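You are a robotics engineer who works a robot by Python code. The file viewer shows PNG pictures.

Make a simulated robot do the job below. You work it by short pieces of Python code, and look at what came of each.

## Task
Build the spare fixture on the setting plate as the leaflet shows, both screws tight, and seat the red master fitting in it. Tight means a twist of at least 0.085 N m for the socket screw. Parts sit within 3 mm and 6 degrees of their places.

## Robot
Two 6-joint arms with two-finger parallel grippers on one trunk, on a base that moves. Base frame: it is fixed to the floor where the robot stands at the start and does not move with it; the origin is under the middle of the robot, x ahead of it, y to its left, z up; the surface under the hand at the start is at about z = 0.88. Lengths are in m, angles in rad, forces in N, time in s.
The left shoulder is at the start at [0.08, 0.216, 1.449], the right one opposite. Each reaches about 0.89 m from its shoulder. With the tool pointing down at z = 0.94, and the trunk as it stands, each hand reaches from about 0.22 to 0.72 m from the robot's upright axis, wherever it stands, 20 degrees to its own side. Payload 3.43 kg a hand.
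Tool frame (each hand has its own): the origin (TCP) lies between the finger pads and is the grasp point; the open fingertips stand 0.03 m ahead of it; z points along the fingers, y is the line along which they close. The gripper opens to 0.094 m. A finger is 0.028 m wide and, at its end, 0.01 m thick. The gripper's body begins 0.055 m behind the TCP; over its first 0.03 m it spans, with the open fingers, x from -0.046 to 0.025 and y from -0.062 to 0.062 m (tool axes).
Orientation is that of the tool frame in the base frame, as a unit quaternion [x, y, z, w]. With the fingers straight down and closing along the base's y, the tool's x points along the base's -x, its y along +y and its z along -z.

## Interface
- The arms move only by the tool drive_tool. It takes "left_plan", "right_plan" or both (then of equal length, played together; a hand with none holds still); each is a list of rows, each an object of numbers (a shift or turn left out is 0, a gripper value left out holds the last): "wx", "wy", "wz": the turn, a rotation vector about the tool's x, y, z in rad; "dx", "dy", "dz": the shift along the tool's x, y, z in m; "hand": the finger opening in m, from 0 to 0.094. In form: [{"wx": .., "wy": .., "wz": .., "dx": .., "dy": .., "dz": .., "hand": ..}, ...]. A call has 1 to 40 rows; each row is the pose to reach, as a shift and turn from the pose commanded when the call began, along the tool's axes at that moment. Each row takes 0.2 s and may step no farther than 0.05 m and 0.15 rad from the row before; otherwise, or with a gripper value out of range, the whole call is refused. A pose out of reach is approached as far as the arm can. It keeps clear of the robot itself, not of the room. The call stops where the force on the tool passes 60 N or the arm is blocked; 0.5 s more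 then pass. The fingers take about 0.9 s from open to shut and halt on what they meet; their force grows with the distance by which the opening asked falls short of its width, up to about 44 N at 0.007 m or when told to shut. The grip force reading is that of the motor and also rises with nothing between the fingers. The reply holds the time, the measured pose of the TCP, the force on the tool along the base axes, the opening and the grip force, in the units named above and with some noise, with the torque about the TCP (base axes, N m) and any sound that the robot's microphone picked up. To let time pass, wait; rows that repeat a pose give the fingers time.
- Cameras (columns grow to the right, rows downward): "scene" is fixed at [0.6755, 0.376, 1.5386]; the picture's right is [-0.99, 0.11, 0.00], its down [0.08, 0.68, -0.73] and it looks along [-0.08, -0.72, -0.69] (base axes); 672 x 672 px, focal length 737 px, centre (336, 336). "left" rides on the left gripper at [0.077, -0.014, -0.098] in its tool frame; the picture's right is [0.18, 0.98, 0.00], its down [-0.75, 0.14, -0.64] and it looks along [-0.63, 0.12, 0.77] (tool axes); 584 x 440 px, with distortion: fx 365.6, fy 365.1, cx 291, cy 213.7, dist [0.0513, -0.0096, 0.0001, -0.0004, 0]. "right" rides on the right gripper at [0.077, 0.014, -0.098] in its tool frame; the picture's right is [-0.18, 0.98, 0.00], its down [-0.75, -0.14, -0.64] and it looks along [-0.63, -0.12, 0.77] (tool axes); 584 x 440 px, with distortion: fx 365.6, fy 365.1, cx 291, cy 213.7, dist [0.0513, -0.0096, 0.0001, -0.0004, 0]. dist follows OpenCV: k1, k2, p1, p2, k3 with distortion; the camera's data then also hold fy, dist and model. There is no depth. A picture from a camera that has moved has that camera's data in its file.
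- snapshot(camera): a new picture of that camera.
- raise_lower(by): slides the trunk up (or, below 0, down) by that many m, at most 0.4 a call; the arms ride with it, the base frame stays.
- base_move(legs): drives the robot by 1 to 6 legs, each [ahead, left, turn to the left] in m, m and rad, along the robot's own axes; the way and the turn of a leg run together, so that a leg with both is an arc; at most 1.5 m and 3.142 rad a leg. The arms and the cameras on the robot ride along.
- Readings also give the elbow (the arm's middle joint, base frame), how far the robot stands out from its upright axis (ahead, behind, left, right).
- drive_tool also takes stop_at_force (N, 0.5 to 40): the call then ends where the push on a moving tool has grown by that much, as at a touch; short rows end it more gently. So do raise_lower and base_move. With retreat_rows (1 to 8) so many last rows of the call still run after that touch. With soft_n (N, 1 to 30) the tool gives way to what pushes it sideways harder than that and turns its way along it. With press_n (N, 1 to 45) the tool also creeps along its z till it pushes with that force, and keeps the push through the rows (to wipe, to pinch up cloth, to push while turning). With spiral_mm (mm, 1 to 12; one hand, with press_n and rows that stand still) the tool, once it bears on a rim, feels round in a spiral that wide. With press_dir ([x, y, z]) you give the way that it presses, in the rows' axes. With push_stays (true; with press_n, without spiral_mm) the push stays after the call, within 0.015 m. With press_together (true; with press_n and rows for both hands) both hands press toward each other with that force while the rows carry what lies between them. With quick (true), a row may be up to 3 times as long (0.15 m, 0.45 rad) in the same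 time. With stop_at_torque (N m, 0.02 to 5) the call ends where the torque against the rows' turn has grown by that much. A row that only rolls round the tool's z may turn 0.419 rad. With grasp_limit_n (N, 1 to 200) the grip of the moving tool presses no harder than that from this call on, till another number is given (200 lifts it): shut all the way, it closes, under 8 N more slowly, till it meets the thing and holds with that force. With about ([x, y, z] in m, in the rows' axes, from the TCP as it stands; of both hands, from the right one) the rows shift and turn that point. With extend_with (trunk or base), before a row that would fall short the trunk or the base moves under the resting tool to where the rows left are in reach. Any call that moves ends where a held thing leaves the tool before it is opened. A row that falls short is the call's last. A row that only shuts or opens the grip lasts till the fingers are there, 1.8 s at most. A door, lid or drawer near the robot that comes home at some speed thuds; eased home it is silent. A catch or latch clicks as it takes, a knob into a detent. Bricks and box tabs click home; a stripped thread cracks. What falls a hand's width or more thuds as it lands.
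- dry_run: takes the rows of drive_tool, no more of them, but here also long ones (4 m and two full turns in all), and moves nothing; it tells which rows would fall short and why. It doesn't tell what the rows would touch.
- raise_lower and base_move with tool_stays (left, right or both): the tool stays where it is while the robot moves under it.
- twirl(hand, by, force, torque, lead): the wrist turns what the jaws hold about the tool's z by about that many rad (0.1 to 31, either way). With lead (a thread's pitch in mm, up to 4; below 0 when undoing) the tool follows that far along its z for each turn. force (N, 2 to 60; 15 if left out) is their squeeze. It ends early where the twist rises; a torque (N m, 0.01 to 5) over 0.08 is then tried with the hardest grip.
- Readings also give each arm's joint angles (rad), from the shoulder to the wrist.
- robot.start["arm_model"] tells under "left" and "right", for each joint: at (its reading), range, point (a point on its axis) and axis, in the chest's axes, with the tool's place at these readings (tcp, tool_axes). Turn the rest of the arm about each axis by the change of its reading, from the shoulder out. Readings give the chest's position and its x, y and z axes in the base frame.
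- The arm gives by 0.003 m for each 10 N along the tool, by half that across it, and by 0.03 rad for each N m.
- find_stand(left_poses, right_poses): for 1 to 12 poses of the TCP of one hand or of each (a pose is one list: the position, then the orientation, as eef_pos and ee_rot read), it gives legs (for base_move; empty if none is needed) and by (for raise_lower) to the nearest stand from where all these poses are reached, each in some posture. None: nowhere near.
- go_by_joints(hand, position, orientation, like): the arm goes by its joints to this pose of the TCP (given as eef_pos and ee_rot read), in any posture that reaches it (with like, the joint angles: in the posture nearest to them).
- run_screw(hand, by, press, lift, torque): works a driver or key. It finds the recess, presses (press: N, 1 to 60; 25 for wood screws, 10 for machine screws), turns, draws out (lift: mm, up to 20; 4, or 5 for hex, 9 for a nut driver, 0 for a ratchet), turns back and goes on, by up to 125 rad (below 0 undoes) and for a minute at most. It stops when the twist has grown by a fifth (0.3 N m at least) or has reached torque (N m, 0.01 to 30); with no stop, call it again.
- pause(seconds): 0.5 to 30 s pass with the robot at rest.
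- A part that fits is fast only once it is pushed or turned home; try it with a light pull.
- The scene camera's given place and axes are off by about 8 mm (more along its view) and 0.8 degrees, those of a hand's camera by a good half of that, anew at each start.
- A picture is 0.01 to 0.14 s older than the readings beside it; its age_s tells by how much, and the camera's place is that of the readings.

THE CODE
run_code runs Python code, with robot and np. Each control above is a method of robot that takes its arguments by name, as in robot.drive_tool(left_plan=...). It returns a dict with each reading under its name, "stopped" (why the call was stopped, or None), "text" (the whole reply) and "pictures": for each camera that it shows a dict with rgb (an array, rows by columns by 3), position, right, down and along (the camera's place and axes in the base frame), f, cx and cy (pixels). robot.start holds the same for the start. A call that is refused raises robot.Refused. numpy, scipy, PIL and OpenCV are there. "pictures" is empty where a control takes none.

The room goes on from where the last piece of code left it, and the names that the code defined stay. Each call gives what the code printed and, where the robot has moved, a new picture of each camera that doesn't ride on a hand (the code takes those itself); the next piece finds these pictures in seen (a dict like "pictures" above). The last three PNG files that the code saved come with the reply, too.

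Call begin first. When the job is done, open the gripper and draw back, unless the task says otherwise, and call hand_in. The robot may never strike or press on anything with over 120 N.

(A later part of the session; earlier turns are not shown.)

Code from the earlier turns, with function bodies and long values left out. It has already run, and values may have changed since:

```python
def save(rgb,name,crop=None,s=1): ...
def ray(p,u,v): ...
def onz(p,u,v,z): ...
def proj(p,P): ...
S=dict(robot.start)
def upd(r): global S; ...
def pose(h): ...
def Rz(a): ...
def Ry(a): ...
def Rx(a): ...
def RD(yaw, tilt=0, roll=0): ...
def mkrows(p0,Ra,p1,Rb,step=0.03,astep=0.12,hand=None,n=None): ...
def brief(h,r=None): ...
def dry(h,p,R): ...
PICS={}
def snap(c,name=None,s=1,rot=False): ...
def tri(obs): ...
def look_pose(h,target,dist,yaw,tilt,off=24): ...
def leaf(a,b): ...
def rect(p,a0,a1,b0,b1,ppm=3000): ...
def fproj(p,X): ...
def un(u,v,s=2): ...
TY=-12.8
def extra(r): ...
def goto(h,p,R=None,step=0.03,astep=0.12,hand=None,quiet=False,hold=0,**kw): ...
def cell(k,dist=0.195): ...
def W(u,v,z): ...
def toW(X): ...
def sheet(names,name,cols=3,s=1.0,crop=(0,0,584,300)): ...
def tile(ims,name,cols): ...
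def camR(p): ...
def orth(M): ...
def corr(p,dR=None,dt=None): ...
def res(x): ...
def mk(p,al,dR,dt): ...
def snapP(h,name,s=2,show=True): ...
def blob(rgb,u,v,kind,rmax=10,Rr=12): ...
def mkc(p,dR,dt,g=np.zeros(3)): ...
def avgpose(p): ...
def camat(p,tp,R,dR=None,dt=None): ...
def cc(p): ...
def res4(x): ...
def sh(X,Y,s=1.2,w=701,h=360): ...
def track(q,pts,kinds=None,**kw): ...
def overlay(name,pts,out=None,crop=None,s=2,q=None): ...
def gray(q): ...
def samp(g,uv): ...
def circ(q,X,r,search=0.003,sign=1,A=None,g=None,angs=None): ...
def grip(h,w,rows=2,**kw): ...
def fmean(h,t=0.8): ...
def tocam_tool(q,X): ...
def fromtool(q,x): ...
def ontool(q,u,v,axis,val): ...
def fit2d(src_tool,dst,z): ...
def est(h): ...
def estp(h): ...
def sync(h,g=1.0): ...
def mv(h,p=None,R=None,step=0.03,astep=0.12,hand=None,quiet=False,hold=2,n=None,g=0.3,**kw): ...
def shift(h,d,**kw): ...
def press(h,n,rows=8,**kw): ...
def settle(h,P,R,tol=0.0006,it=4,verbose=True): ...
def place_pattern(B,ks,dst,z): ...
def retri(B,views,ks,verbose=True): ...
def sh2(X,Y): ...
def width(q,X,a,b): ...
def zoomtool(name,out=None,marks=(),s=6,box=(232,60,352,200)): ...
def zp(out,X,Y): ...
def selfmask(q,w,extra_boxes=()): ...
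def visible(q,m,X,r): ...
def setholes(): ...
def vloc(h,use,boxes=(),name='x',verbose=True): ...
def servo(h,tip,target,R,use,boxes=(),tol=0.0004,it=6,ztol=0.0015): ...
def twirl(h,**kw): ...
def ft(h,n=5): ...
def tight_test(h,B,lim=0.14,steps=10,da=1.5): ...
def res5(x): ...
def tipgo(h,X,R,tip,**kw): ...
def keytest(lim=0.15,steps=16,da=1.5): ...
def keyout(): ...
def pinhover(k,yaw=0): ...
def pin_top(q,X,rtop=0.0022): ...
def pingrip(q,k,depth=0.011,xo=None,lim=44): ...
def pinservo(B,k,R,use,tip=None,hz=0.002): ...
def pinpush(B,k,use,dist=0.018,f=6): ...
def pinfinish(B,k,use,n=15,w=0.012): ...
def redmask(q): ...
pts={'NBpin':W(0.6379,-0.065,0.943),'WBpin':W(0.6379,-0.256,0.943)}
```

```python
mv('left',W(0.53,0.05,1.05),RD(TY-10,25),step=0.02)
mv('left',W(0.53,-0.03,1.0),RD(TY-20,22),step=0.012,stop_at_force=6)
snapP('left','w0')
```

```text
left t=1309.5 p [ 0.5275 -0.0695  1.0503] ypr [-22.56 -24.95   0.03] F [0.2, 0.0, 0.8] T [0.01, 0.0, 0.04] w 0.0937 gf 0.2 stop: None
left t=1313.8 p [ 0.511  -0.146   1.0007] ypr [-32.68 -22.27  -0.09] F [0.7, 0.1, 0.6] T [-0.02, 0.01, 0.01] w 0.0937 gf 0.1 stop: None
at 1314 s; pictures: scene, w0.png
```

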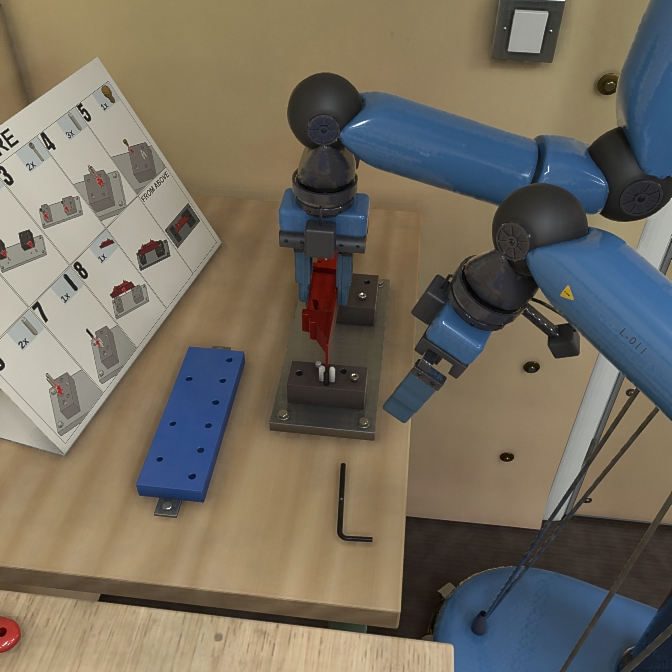

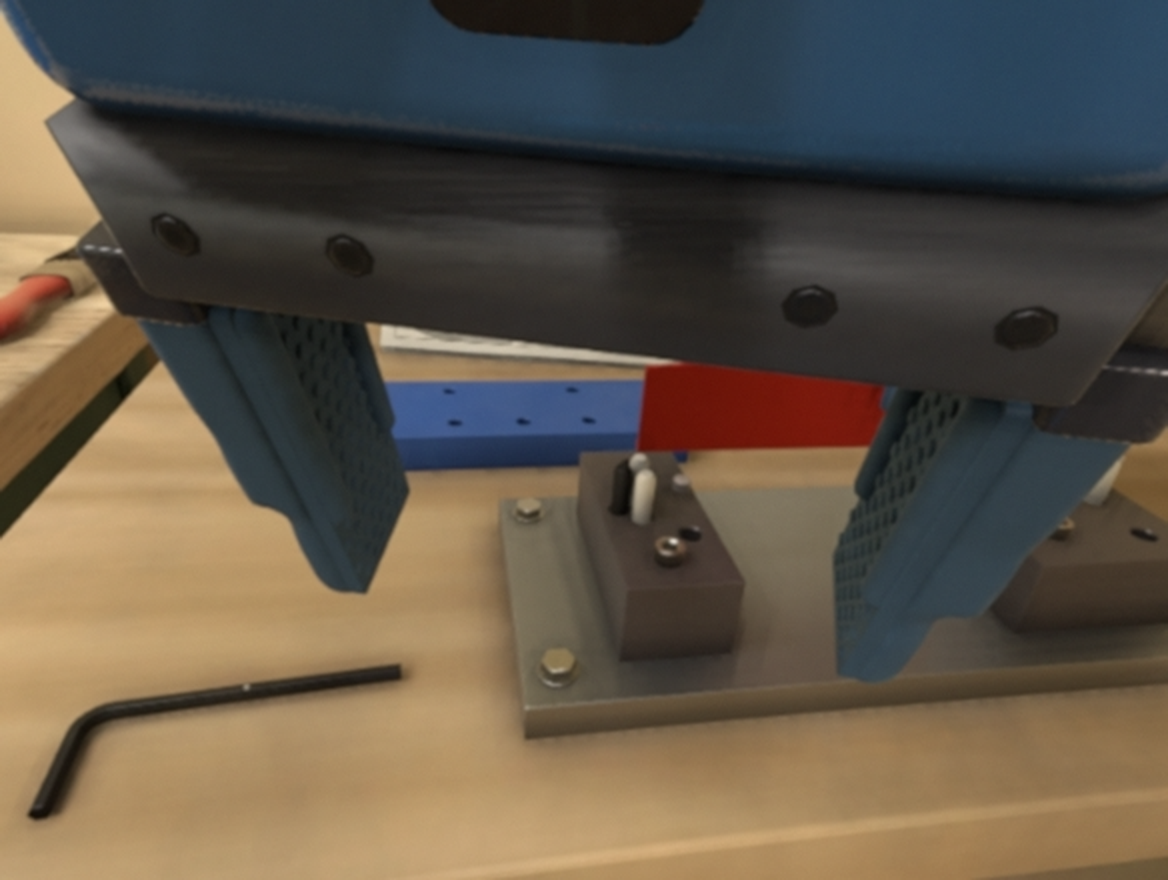

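```python
snapP('left','w1',show=False)
q=cc('w1')
marks=[W(0.6379,-0.0613,0.9248),W(0.6379,-0.0613,0.9428),W(0.6321,-0.0687,0.9248),W(0.6321,-0.0687,0.9428),W(0.6436,-0.0687,0.9428),W(0.607,-0.0713,0.9288)]
print(fproj(q,marks))
zoomtool('w1','z',marks,s=12,box=(225,150,305,260))
```

```text
[[275.244  186.2892]
 [272.9919 207.784 ]
 [263.4869 182.277 ]
 [260.8102 203.9524]
 [264.6997 211.9453]
 [249.8621 166.3191]]
at 1314 s; pictures: z.png
```

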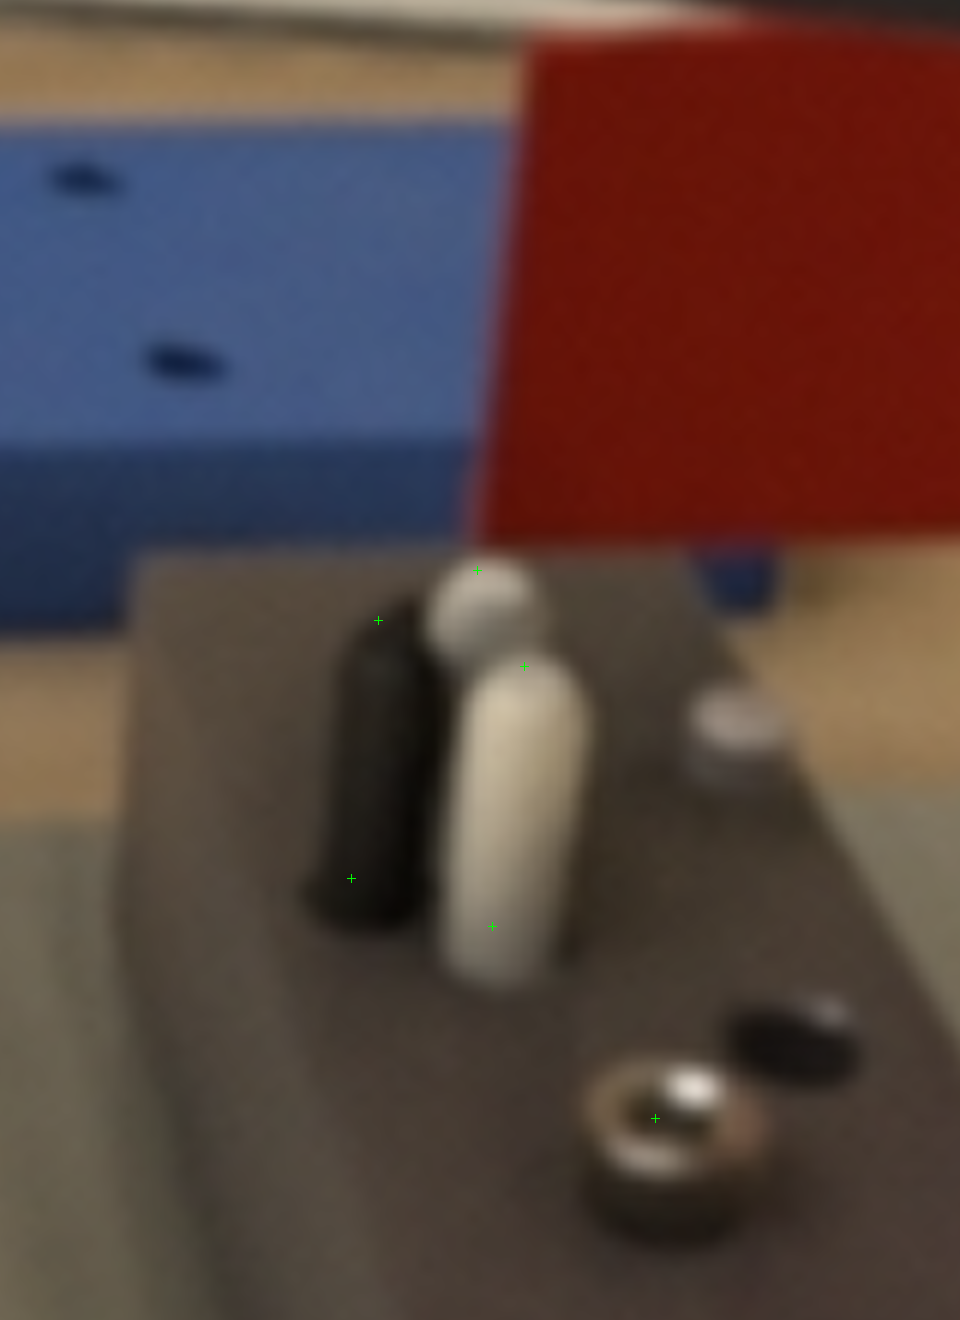

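```python
def onu(q,px,u):
    o,d=ray(q,*px);o=toW(o);d=toW(d);return o+d*(u-o[0])/d[0]
q=cc('w1')
print('corner',onu(q,zp('z',478,548),0.6366),'top',onu(q,zp('z',530,42),0.6366))
print('black foot',onu(q,zp('z',366,895),0.6379),'black up',onu(q,zp('z',392,680),0.6379))
print('C2 foot',onu(q,zp('z',502,950),0.6321),'C2 up',onu(q,zp('z',528,720),0.6321),'tip',onu(q,zp('z',533,665),0.6321))
print('C1 tip',onu(q,zp('z',487,575),0.6436))
P,R=estp('right');print(toW(P))
```

```text
corner [ 0.6366 -0.0665  0.9482] top [ 0.6366 -0.0661  0.9797]
black foot [ 0.6379 -0.0624  0.9235] black up [ 0.6379 -0.0626  0.9387]
C2 foot [ 0.6321 -0.0695  0.9231] C2 up [ 0.6321 -0.0694  0.9391] tip [ 0.6321 -0.0692  0.9429]
C1 tip [ 0.6436 -0.0694  0.9424]
[ 0.6537 -0.1659  0.996 ]
at 1314 s; pictures: none, as the robot has not moved
```

```python
PS=W(0.654,-0.1664,0.993);RS=RD(TY+90)
mv('right',PS,RS,step=0.002,stop_at_force=3)
settle('right',PS,RS,tol=0.0005)
mv('left',W(0.52,-0.07,1.0),RD(TY-45,25),step=0.012,stop_at_force=6)
snapP('left','w2')
q=cc('w2')
marks=[W(0.6379,-0.2596,0.9244),W(0.6379,-0.2596,0.9424),W(0.6322,-0.2522,0.9244),W(0.6322,-0.2522,0.9424),W(0.6437,-0.2523,0.9424)]
uv=fproj(q,marks);print(uv);c=uv.mean(0).astype(int)
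zoomtool('w2','z',marks,s=14,box=(c[0]-30,c[1]-30,c[0]+40,c[1]+45))
```

```text
right t=1314.9 p [ 0.5997 -0.3067  0.9915] ypr [77.18 -0.09 -0.07] F [-0.3, 0.6, -3.0] T [0.0, 0.01, 0.0] w 0.035 gf 43.3 stop: None
  err mm [0.23 0.09 0.99] deg [0.01 0.12 0.06]
left t=1317.1 p [ 0.4912 -0.1808  0.9992] ypr [-57.64 -24.93  -0.26] F [0.8, 0.3, -0.7] T [-0.01, 0.02, 0.03] w 0.0937 gf 0.1 stop: None
[[201.6885 224.9873]
 [198.1137 242.3566]
 [202.5206 221.353 ]
 [198.8843 239.0517]
 [208.0454 243.2741]]
at 1317 s; pictures: scene, w2.png, z.png
```

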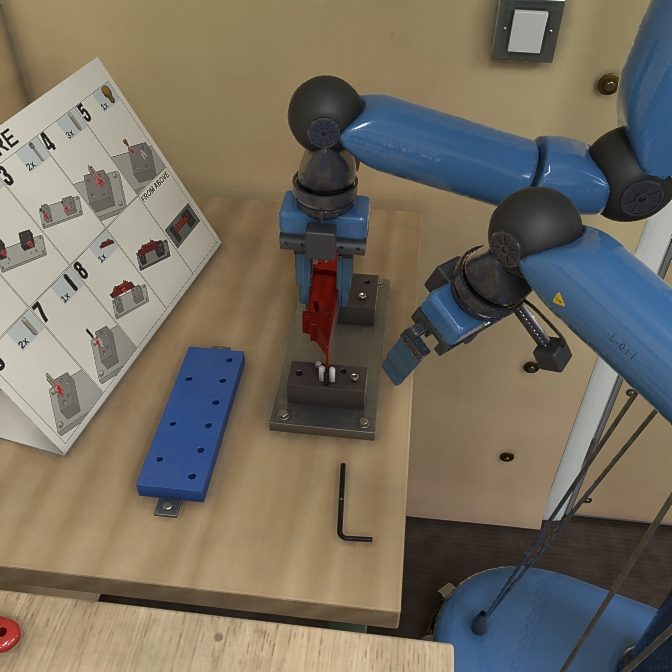

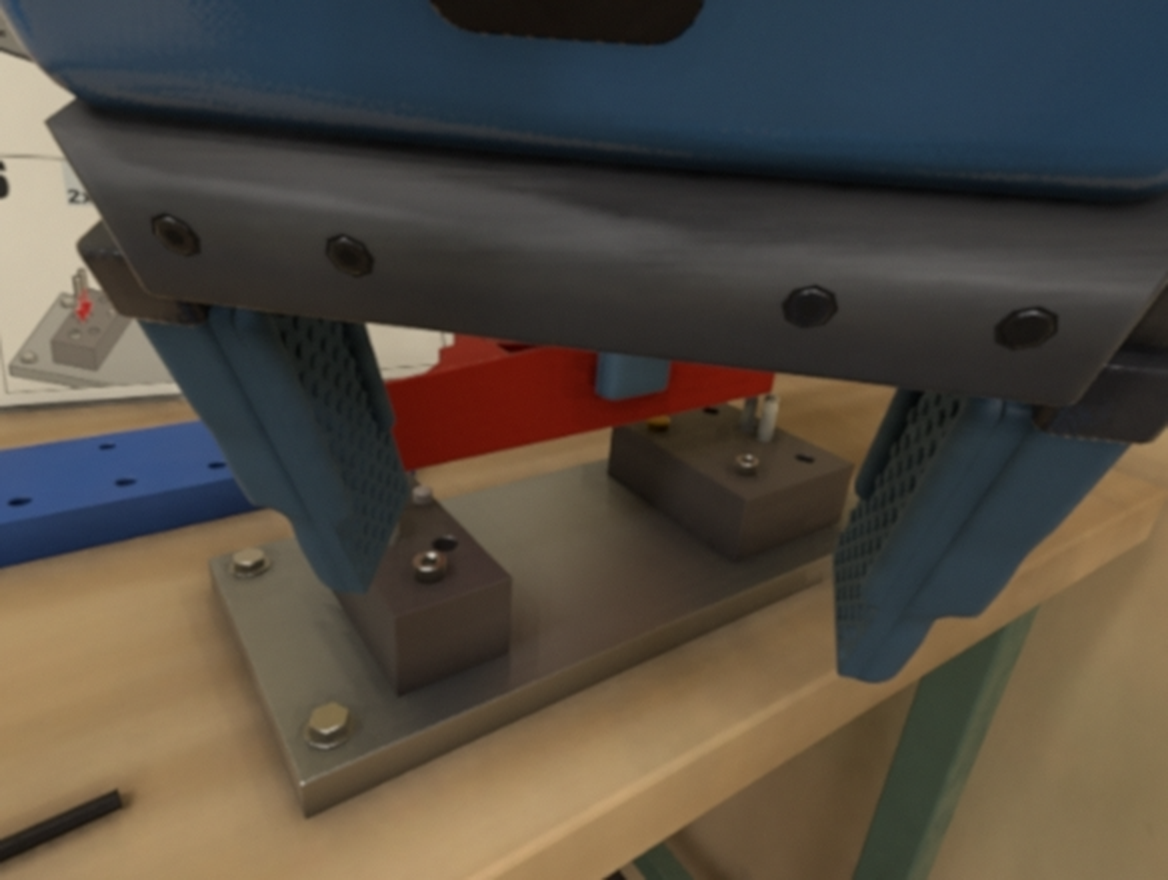

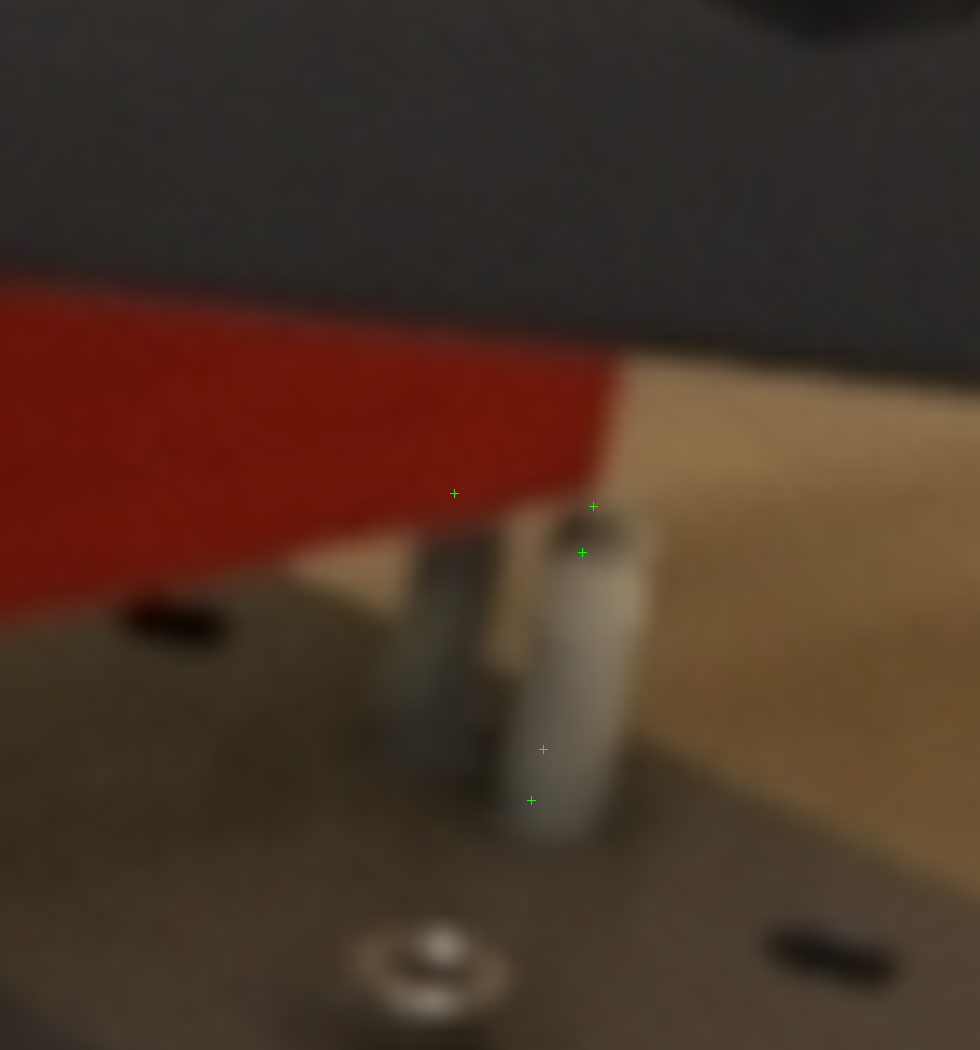

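```python
q=cc('w2')
for u in (0.6356,0.6366,0.6376): print('corner',onu(q,zp('z',597,487),u))
print('C2 foot',onu(q,zp('z',551,815),0.6322),'C2 up',onu(q,zp('z',594,600),0.6322))
print('C1 foot',onu(q,zp('z',428,750),0.6437),'C1 up',onu(q,zp('z',460,560),0.6437))
P,R=estp('right');print(toW(P))
snapP('scene','sc_c',show=False)
save(PICS['sc_c']['rgb'],'sc_c',(300,330,360,400),14)
```

```text
corner [ 0.6356 -0.2567  0.945 ]
corner [ 0.6366 -0.258   0.9445]
corner [ 0.6376 -0.2592  0.9439]
C2 foot [ 0.6322 -0.2546  0.9228] C2 up [ 0.6322 -0.2544  0.9386]
C1 foot [ 0.6437 -0.2548  0.9229] C1 up [ 0.6437 -0.2543  0.9372]
[ 0.6538 -0.1664  0.9921]
at 1317 s; pictures: sc_c.png
```

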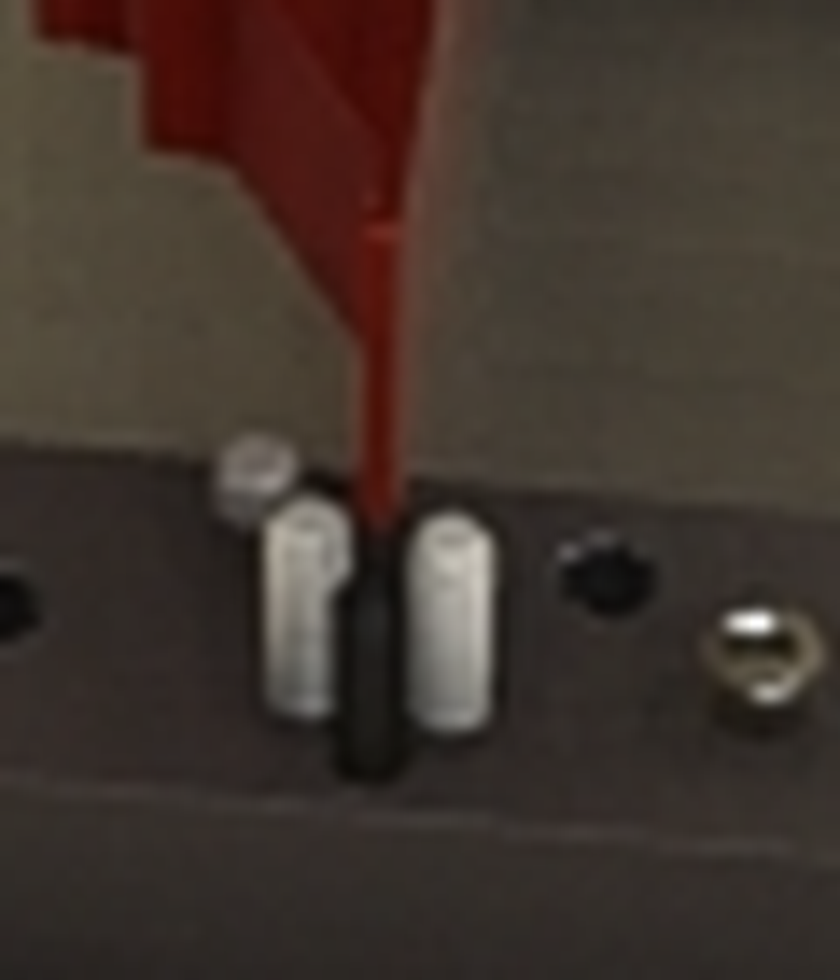

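```python
print(fmean('right'))
for z in (0.987,0.980,0.975):
    r=mv('right',W(0.654,-0.1661,z),RS,step=0.0015,stop_at_force=3)
    print(toW(estp('right')[0]),S.get('right_mean force'))
    if r['stopped']: break
snapP('left','w3')
snapP('scene','sc_c',show=False)
save(PICS['sc_c']['rgb'],'sc_c',(280,290,380,410),9)
```

```text
[-0.02 -0.02 -3.02]
right t=1319.3 p [ 0.6001 -0.3058  0.9863] ypr [77.18 -0.09 -0.07] F [-0.2, 0.4, -1.8] T [-0.02, 0.0, 0.0] w 0.035 gf 43.7 stop: None
[ 0.6536 -0.1656  0.9863] [0.0, -0.05, -2.88]
right t=1320.9 p [ 0.5996 -0.3059  0.9808] ypr [77.18 -0.09 -0.07] F [-0.7, -0.6, -3.4] T [-0.02, -0.01, -0.01] w 0.035 gf 44.3 stop: None
[ 0.6536 -0.1657  0.9806] [-0.05, -0.3, -3.2]
right t=1322.3 p [ 0.6016 -0.3057  0.9754] ypr [77.18 -0.09 -0.07] F [0.3, -0.6, -3.0] T [0.0, 0.0, 0.01] w 0.035 gf 43.9 stop: None
[ 0.654  -0.1649  0.9746] [0.28, 0.09, -3.76]
at 1322 s; pictures: scene, w3.png, sc_c.png
```

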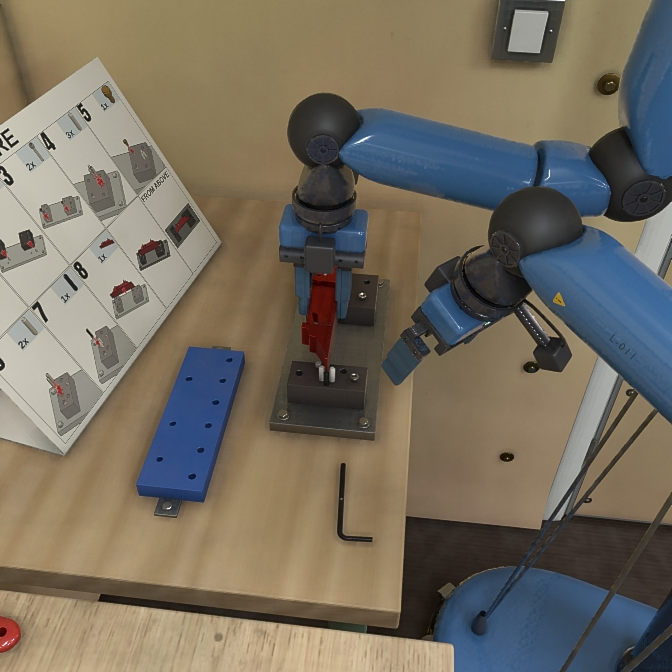

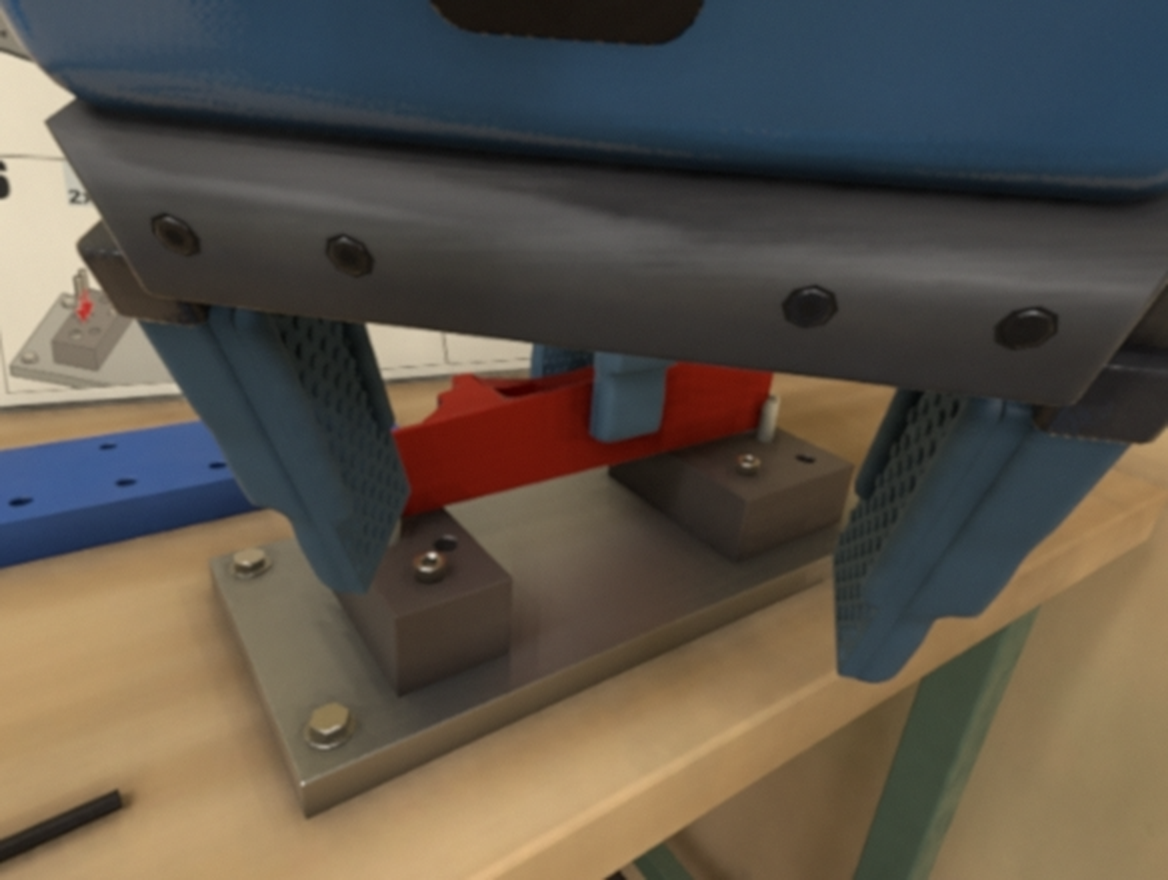

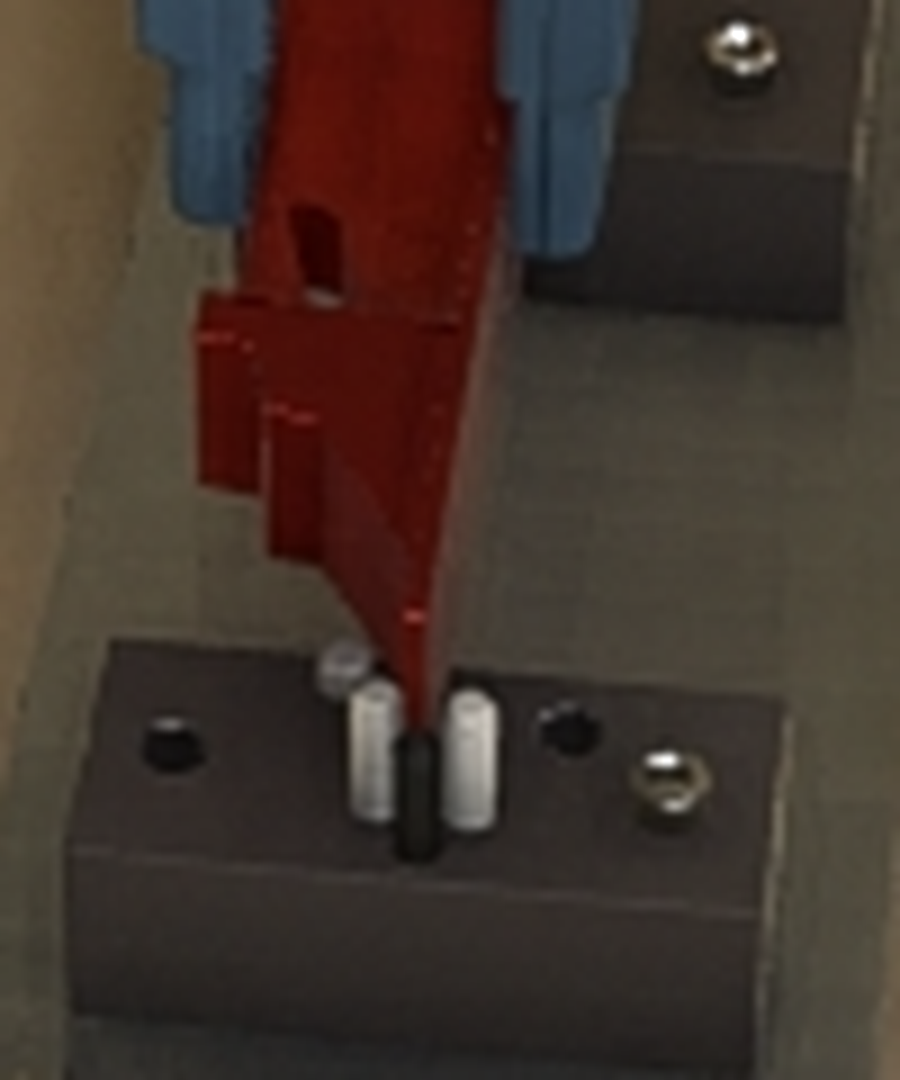

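```python
r=mv('right',W(0.6538,-0.1661,0.967),RS,step=0.0006,stop_at_force=4)
print(toW(estp('right')[0]),fmean('right'),S['right_wrist_torque'])
print(ft('right',6))
```

```text
right t=1325.2 p [ 0.6002 -0.3077  0.9718] ypr [77.18  0.    0.  ] F [-0.2, 0.3, -2.0] T [0.04, 0.01, 0.01] w 0.035 gf 43.3 stop: stopped in row 12 (right hand): the force on the tool changed by as much as was asked; the commanded pose now lies on the row's line, as far along as the tool got
   >> stopped in row 12 (right hand): the force on the tool changed by as much as was asked; the commanded pose now lies on the row's line, as far along as the tool got
[ 0.6538 -0.167   0.9715] [-0.31  0.   -1.87] [0.04, -0.05, 0.03]
(array([-0.2583,  0.055 , -2.17  ]), array([-0.01  ,  0.0067, -0.0017]))
at 1329 s; pictures: scene
```

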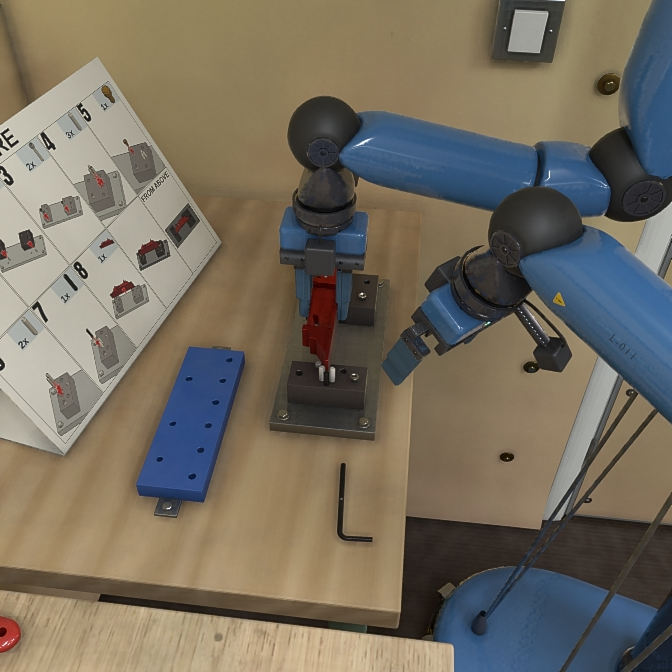

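```python
press('right',6,rows=10)
print(toW(estp('right')[0]),ft('right',3))
snapP('right','v1',show=False)
grip('right',0.042,rows=3)
grip('right',0.060,rows=3)
print(toW(estp('right')[0]),ft('right',2))
snapP('right','v2')
snapP('left','w4')
```

```text
right t=1331.2 p [ 0.6003 -0.3077  0.9718] ypr [77.25  0.09  0.07] F [0.2, 0.2, 2.5] T [0.29, 0.04, 0.06] w 0.035 gf 43.6 stop: None
[ 0.6539 -0.1669  0.9715] (array([-0.49, -0.06,  2.54]), array([-0.1033,  0.1367, -0.0133]))
right t=1335.1 p [ 0.5999 -0.3078  0.9721] ypr [77.25  0.07 -0.09] F [-0.3, -0.6, 0.2] T [-0.04, -0.01, 0.0] w 0.0421 gf 0.2 stop: None
right t=1336.0 p [ 0.6001 -0.3078  0.9718] ypr [77.25  0.07 -0.09] F [0.0, 0.1, -0.2] T [0.01, 0.02, -0.04] w 0.0599 gf 0.0 stop: None
[ 0.6537 -0.1671  0.9715] (array([ 0.07 ,  0.015, -0.085]), array([-0.02 ,  0.005,  0.   ]))
at 1337 s; pictures: scene, v2.png, w4.png
```

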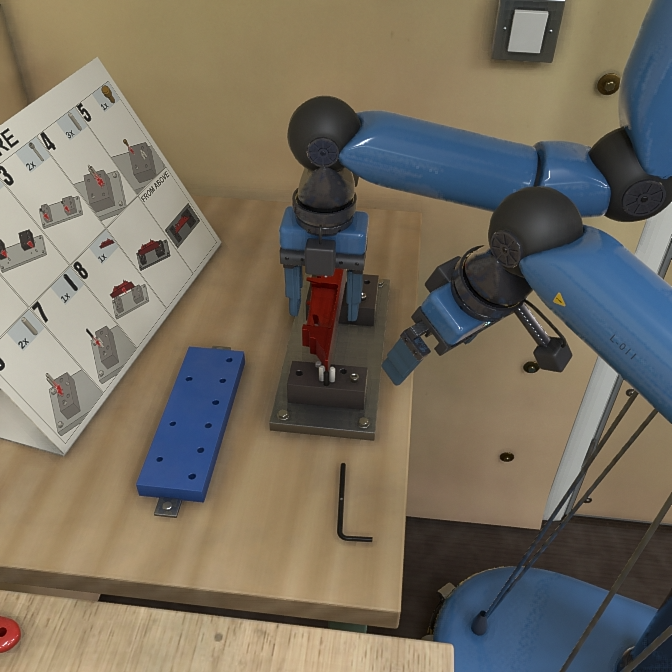

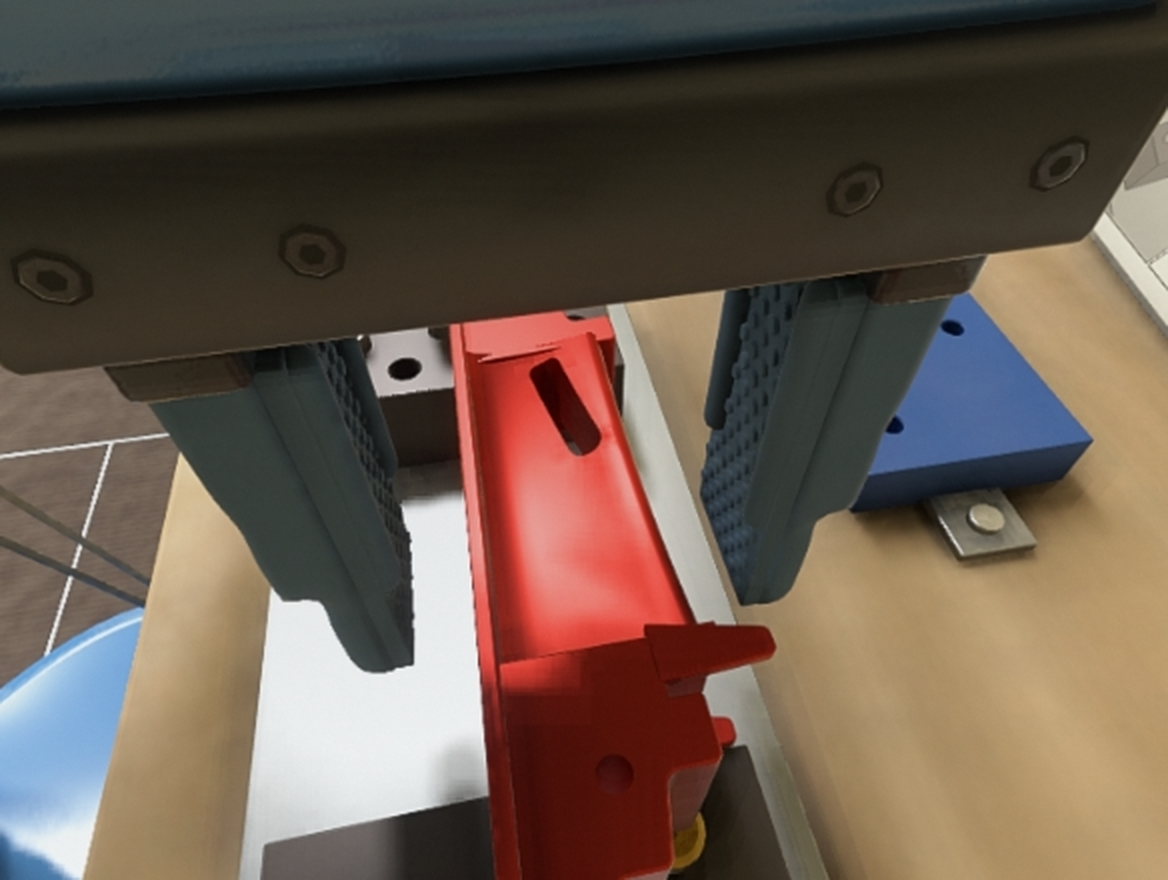

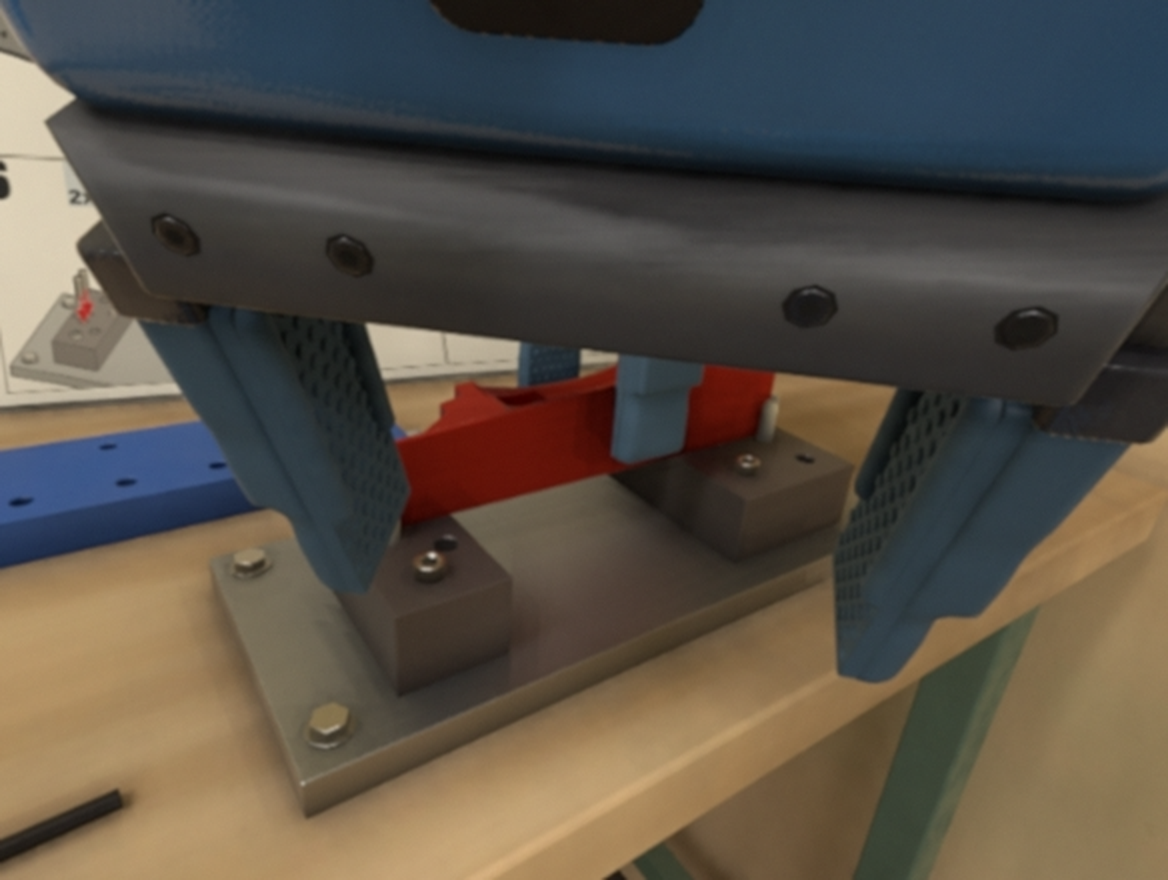

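```python
sync('right',1.0)
mv('right',W(0.654,-0.167,1.025),RS,step=0.006,stop_at_force=4)
grip('right',0.094,rows=2)
mv('right',W(0.654,-0.27,1.03),RS,step=0.015)
snapP('right','v3')
mv('left',W(0.53,-0.04,0.985),RD(TY-15,32),step=0.012,stop_at_force=6)
snapP('left','w5')
```

```text
right t=1340.4 p [ 0.6009 -0.3076  1.0218] ypr [77.25  0.07 -0.09] F [-0.5, -0.8, 0.1] T [0.0, 0.0, -0.02] w 0.0599 gf 0.1 stop: None
right t=1341.6 p [ 0.601  -0.3076  1.0215] ypr [77.25  0.07 -0.09] F [-0.6, -0.8, 0.7] T [0.01, -0.01, 0.02] w 0.094 gf 0.0 stop: None
right t=1343.6 p [ 0.5772 -0.4068  1.0278] ypr [77.25 -0.07  0.09] F [0.2, 0.3, 0.0] T [0.0, 0.0, -0.01] w 0.094 gf 0.1 stop: None
left t=1345.0 p [ 0.5036 -0.1628  0.9881] ypr [-36.27 -29.92   0.29] F [-0.1, -0.8, -0.4] T [-0.01, 0.02, 0.02] w 0.0937 gf 0.0 stop: None
   >> left hand out of reach, approached as far as the arm can: row 5 (row 5: the arm would meet the robot's body; short by 0.009 m and 0.14 rad)
at 1345 s; pictures: scene, v3.png, w5.png
```

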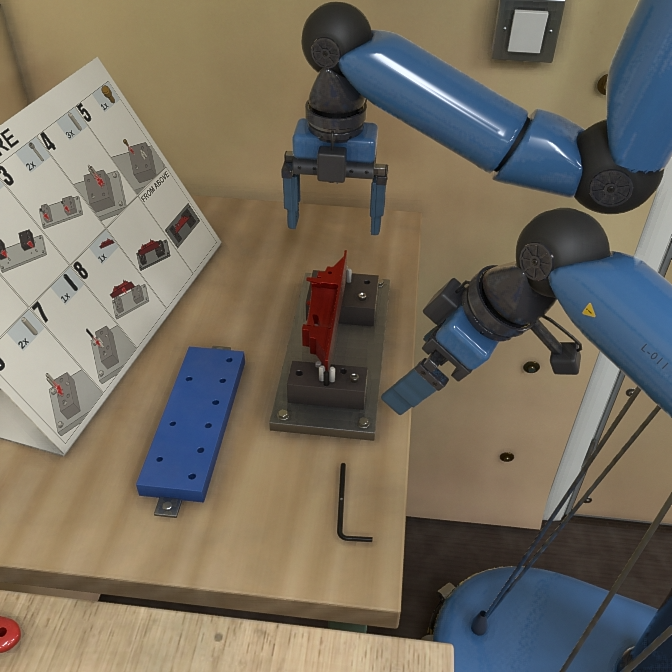

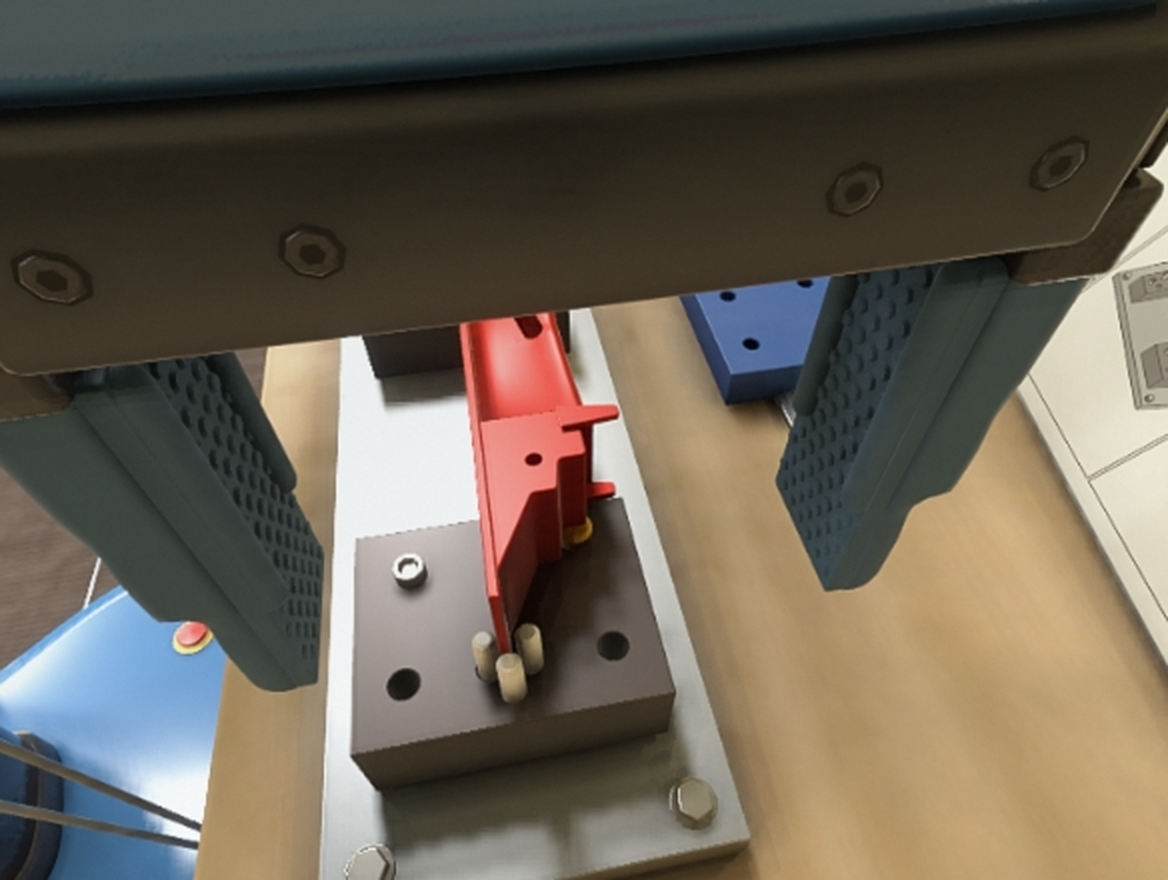

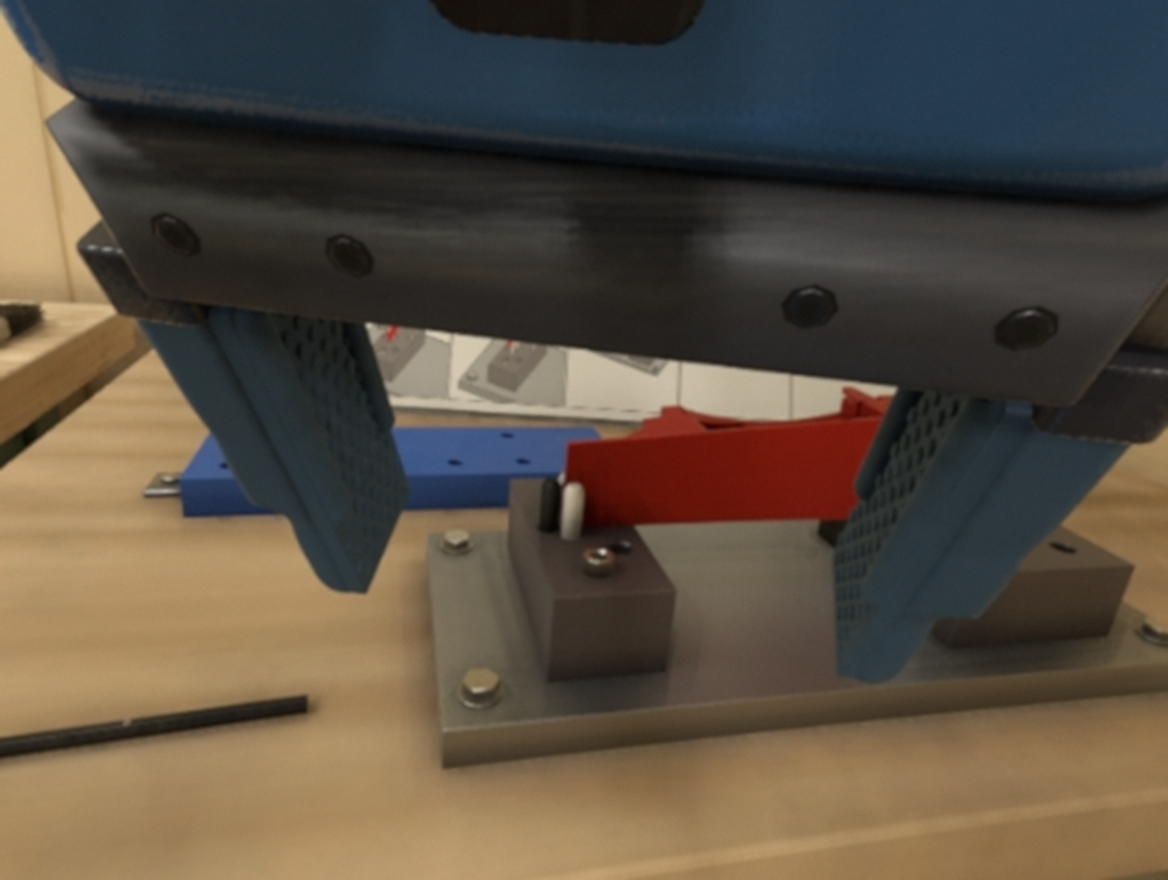

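```python
q=cc('v3')
marks=[W(0.6379,-0.2596,0.9244),W(0.6379,-0.2596,0.9424),W(0.6322,-0.2522,0.9244),W(0.6322,-0.2522,0.9424),W(0.6437,-0.2523,0.9244),W(0.6437,-0.2523,0.9424),W(0.6633,-0.2132,0.9294)]
zoomtool('v3','za',marks,s=9,box=(265,70,385,200))
q=cc('w5')
marks=[W(0.6379,-0.0613,0.9248),W(0.6379,-0.0613,0.9428),W(0.6321,-0.0687,0.9248),W(0.6321,-0.0687,0.9428),W(0.6366,-0.08,0.9248),W(0.6366,-0.12,0.9248),W(0.6366,-0.18,0.9245)]
zoomtool('w5','zb',marks,s=7,box=(150,130,335,245))
```

```text
at 1345 s; pictures: za.png, zb.png
```

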